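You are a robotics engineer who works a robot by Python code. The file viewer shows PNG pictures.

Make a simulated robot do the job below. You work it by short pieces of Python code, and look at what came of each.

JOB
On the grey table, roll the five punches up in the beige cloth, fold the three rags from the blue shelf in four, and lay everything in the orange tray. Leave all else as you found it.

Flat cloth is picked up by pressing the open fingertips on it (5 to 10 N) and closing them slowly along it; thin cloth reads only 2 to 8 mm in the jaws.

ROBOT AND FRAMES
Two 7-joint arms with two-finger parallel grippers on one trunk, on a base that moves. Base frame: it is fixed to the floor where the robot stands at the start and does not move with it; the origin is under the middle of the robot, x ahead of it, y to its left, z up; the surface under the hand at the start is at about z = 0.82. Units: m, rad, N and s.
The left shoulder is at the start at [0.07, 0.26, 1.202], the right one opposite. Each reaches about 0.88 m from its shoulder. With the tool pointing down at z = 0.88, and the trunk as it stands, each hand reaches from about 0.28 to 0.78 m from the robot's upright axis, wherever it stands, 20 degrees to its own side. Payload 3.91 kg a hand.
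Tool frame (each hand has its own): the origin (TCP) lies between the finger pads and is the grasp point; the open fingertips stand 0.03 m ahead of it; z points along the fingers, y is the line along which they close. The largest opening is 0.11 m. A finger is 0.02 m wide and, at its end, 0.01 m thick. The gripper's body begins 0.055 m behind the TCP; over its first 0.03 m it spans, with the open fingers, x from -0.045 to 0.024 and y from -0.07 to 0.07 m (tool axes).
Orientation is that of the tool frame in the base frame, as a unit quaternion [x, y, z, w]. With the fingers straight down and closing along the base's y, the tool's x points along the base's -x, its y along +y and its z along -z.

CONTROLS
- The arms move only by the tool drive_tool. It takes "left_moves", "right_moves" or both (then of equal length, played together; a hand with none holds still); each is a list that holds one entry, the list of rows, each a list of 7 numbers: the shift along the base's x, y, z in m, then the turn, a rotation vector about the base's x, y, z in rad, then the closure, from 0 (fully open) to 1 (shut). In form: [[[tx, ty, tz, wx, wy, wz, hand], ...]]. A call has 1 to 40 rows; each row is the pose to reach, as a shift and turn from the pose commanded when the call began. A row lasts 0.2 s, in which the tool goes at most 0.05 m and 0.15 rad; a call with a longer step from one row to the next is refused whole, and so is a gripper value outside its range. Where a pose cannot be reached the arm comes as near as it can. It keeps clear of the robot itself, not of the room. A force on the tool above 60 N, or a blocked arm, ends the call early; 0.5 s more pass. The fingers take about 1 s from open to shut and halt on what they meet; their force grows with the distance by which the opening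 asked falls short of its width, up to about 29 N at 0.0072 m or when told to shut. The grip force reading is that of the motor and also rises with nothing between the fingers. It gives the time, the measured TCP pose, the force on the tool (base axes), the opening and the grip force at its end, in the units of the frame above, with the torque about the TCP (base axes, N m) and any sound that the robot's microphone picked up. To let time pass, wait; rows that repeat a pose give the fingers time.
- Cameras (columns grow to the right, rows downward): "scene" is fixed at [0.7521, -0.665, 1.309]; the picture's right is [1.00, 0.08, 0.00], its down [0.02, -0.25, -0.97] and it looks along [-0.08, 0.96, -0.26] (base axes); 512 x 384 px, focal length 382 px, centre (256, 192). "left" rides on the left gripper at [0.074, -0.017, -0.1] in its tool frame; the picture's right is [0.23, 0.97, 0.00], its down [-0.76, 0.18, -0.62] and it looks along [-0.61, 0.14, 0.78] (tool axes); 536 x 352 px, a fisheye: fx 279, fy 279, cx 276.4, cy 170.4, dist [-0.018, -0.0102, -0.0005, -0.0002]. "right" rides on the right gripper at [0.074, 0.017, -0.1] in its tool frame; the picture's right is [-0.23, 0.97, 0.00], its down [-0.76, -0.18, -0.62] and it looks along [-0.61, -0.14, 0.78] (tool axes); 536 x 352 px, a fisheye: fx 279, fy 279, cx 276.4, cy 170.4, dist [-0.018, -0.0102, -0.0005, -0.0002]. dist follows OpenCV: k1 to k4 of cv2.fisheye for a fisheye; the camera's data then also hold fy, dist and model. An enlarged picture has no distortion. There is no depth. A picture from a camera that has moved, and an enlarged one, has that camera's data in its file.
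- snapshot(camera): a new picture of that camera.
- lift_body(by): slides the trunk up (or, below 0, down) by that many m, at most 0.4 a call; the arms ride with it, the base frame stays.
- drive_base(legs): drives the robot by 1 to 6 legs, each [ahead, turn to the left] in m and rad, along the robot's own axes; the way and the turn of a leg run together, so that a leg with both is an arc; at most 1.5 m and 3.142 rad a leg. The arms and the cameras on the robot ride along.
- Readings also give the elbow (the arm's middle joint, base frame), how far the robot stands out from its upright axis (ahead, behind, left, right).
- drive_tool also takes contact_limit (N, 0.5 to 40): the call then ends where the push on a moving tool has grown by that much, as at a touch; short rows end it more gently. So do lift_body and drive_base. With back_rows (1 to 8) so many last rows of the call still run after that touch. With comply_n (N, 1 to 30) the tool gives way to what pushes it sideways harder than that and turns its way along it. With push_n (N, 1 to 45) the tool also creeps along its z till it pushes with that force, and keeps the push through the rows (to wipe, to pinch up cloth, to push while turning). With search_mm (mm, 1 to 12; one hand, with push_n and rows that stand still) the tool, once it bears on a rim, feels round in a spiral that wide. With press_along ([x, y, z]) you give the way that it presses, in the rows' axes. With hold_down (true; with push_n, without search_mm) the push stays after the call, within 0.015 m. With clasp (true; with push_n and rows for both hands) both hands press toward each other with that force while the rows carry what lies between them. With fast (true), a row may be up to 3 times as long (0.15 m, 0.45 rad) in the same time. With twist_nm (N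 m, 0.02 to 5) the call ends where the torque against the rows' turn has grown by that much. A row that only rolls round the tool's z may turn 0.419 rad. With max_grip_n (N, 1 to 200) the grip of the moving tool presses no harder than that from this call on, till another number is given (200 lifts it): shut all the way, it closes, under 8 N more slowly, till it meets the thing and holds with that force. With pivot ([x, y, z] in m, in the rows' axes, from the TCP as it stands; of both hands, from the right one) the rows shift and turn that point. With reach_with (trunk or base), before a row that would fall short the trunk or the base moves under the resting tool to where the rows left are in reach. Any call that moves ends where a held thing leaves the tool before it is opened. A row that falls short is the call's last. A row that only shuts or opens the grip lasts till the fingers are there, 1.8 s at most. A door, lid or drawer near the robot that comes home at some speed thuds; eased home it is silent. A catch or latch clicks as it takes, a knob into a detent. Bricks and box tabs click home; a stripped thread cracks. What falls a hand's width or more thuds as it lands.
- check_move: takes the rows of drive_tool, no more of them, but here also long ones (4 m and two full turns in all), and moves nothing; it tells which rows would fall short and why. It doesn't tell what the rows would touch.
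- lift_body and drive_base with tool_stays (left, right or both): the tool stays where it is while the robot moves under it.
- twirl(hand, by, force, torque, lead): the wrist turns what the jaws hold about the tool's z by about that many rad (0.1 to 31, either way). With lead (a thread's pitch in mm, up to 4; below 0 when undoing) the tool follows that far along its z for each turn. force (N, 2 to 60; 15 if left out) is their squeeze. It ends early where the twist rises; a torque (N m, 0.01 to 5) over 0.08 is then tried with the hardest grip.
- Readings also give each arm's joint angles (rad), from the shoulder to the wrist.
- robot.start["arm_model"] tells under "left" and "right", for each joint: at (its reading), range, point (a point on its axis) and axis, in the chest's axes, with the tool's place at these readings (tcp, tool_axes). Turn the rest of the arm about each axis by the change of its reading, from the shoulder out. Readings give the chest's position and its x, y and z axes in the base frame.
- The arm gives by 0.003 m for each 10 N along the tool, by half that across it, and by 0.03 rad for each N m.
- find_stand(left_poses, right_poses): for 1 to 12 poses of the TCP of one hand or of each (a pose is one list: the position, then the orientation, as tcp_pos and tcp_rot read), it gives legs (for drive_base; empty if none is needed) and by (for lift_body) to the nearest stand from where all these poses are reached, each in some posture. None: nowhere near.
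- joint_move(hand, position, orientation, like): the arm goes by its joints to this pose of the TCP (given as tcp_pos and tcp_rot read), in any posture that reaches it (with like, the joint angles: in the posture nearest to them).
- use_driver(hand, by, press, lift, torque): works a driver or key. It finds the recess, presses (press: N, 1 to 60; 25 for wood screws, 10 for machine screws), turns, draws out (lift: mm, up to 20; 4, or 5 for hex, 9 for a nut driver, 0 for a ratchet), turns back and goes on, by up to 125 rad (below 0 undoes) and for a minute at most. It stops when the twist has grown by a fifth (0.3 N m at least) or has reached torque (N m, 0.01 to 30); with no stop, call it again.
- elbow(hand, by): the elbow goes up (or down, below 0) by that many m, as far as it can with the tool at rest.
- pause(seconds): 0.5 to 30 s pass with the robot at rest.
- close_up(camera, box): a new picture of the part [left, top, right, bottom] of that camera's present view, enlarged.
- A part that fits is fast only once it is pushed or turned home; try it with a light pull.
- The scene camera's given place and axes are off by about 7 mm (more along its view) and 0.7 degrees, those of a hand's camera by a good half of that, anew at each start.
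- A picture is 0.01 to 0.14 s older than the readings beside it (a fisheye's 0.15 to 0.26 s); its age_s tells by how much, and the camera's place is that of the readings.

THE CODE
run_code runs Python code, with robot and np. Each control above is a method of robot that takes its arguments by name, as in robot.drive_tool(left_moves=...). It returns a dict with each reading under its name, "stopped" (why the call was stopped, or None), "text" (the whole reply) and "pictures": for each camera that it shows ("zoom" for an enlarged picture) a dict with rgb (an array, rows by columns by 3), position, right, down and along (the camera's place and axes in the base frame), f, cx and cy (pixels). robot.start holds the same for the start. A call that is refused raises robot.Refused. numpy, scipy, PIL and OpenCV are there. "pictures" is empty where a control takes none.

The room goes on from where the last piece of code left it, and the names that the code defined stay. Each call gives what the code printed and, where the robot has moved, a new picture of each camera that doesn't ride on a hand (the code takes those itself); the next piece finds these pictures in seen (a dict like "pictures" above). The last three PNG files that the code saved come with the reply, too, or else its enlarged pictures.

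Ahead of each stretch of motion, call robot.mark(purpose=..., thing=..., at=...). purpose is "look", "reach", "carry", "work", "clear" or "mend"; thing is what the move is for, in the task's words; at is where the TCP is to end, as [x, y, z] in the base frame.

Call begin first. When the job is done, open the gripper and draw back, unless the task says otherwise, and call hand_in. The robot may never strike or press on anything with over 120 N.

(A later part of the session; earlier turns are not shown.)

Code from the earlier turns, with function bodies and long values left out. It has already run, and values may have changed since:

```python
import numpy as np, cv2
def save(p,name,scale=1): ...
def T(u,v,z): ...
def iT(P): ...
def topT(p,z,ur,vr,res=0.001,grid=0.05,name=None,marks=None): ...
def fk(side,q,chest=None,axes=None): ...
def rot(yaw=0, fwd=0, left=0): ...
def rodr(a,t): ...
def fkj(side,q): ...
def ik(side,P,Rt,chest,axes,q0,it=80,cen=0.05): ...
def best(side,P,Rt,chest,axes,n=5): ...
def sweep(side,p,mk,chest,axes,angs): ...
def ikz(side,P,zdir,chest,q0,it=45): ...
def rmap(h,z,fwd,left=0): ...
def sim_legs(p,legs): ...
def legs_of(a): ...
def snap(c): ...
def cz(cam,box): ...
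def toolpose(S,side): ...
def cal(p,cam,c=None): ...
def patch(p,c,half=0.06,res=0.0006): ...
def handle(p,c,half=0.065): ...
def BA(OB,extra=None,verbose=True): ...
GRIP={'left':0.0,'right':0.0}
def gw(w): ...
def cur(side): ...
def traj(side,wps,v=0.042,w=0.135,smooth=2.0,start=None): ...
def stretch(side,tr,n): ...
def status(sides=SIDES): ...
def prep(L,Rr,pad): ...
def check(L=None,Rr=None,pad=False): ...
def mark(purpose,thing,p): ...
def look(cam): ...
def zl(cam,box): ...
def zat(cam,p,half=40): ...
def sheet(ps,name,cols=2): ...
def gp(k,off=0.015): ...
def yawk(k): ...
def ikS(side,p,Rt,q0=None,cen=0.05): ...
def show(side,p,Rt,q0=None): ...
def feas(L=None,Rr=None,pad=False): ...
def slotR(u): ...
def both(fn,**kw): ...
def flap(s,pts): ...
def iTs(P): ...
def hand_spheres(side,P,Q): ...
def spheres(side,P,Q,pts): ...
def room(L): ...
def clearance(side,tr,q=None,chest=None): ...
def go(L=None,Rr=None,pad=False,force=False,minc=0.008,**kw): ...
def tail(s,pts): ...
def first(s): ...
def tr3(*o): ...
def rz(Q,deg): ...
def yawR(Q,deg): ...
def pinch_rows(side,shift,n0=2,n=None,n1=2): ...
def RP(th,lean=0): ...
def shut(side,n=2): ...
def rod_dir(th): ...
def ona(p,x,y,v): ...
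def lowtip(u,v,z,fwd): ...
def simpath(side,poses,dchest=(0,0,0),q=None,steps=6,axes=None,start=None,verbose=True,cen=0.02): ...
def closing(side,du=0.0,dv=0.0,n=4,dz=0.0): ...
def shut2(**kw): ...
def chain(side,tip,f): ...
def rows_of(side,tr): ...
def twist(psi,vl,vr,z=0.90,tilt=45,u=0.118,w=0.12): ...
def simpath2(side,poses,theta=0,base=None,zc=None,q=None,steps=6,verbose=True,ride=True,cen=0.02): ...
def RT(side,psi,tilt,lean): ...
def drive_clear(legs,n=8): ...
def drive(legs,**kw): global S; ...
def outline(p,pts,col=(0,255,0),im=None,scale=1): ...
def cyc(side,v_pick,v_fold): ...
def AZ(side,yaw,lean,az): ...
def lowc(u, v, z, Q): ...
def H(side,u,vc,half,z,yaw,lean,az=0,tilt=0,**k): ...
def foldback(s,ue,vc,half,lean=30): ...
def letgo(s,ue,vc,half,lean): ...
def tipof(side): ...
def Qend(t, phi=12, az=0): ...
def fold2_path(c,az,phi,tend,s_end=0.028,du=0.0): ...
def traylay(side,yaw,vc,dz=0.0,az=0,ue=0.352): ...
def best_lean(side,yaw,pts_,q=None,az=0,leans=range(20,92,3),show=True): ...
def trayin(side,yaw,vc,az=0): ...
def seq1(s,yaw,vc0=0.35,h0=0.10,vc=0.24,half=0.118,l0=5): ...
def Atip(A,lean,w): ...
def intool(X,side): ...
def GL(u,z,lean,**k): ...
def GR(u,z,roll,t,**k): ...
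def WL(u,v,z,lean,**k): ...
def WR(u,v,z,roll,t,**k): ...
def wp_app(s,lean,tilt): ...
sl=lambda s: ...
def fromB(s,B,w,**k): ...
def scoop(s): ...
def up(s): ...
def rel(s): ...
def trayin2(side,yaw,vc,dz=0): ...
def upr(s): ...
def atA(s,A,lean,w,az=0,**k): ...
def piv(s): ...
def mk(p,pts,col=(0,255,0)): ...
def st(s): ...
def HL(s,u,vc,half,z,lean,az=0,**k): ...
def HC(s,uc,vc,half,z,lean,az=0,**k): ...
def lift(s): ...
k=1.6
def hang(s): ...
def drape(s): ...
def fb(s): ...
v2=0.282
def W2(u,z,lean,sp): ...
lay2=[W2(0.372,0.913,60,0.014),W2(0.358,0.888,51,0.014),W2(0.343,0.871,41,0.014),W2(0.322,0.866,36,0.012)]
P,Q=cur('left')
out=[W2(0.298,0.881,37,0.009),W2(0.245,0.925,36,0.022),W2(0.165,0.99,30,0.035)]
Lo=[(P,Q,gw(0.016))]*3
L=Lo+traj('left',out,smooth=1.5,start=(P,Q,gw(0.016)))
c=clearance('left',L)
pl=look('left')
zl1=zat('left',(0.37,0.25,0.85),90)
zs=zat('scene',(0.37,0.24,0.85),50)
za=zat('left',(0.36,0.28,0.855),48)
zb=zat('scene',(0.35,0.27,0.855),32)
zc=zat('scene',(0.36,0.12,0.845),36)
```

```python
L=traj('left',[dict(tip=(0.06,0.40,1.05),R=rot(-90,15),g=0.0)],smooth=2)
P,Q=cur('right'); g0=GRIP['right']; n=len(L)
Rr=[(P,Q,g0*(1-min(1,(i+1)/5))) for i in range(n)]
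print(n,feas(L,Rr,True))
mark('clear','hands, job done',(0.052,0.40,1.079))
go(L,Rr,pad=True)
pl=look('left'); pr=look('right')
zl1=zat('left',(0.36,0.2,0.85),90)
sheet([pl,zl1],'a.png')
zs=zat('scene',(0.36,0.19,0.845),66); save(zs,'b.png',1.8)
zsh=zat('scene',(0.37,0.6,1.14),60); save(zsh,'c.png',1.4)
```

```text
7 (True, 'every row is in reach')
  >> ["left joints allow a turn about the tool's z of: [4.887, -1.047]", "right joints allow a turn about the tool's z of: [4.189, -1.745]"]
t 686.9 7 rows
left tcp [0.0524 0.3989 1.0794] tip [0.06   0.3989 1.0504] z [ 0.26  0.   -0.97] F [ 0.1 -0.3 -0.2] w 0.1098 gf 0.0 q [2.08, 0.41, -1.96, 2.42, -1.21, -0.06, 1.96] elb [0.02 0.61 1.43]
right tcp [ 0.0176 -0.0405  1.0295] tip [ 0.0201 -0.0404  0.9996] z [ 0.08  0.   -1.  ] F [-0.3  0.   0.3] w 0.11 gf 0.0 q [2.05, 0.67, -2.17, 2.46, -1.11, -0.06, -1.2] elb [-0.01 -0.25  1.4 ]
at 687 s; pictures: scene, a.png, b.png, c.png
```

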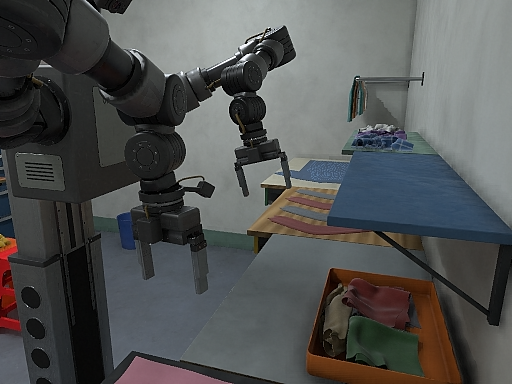

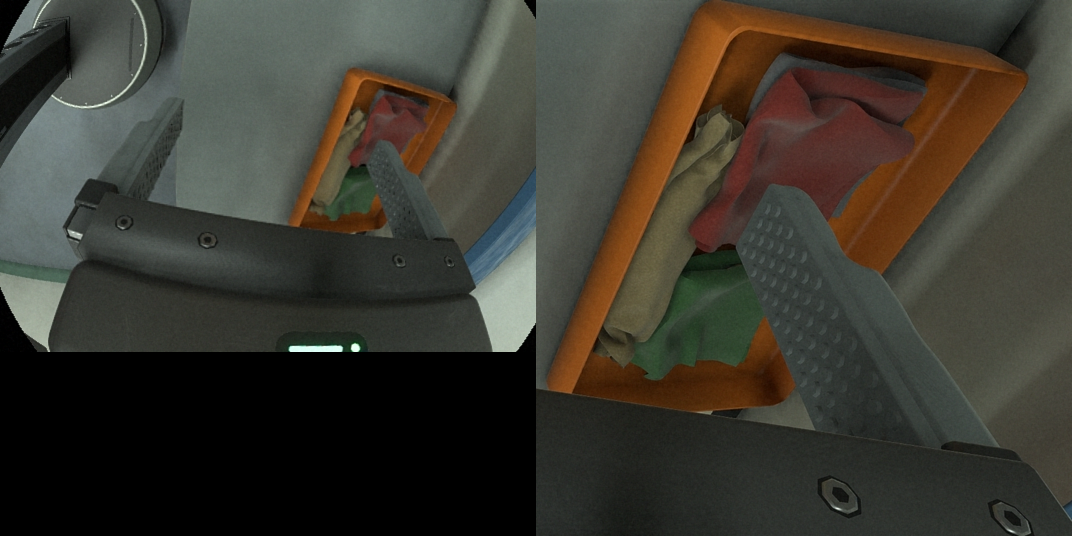

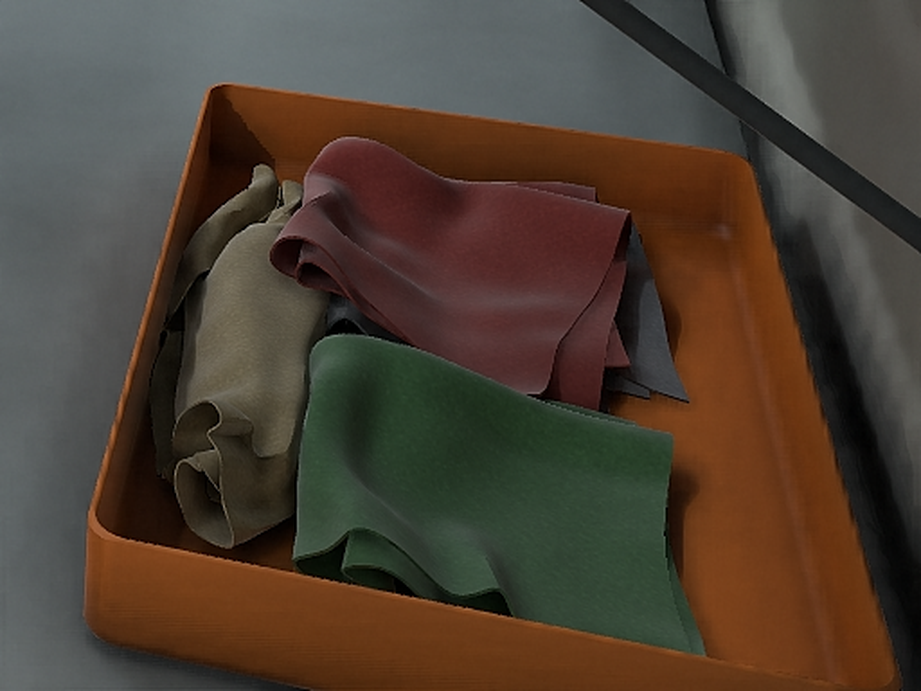

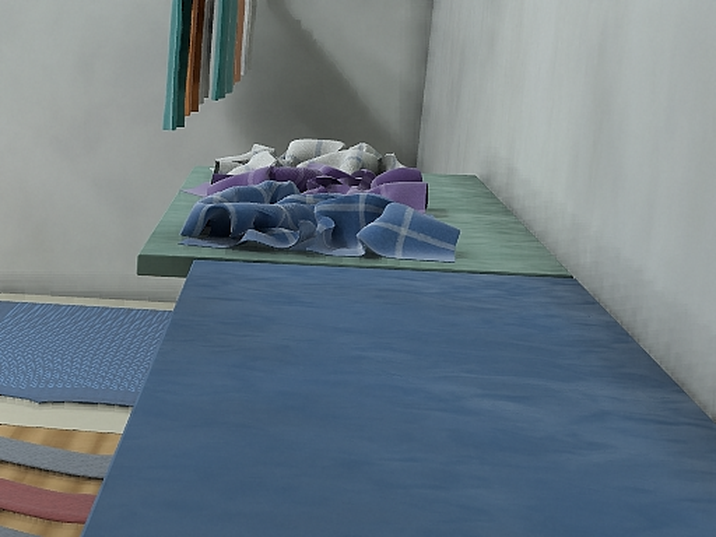

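```python
a=robot.start['pictures']['scene']['rgb']; b=look('scene')['rgb']
d=np.clip(np.abs(a.astype(int)-b.astype(int)).max(2)*4,0,255).astype(np.uint8)
sheet([a,b,np.dstack([d]*3)],'a.png')
```

```text
at 687 s; pictures: a.png
```

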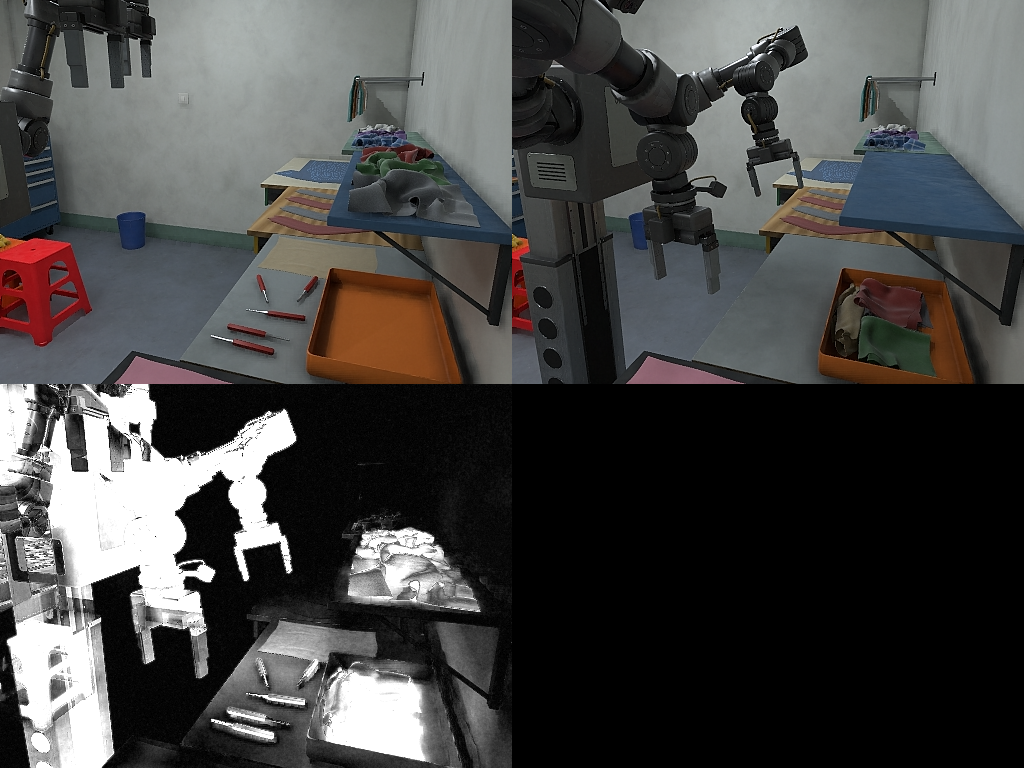

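Request:
hand_in()

```text
Handed in.
```

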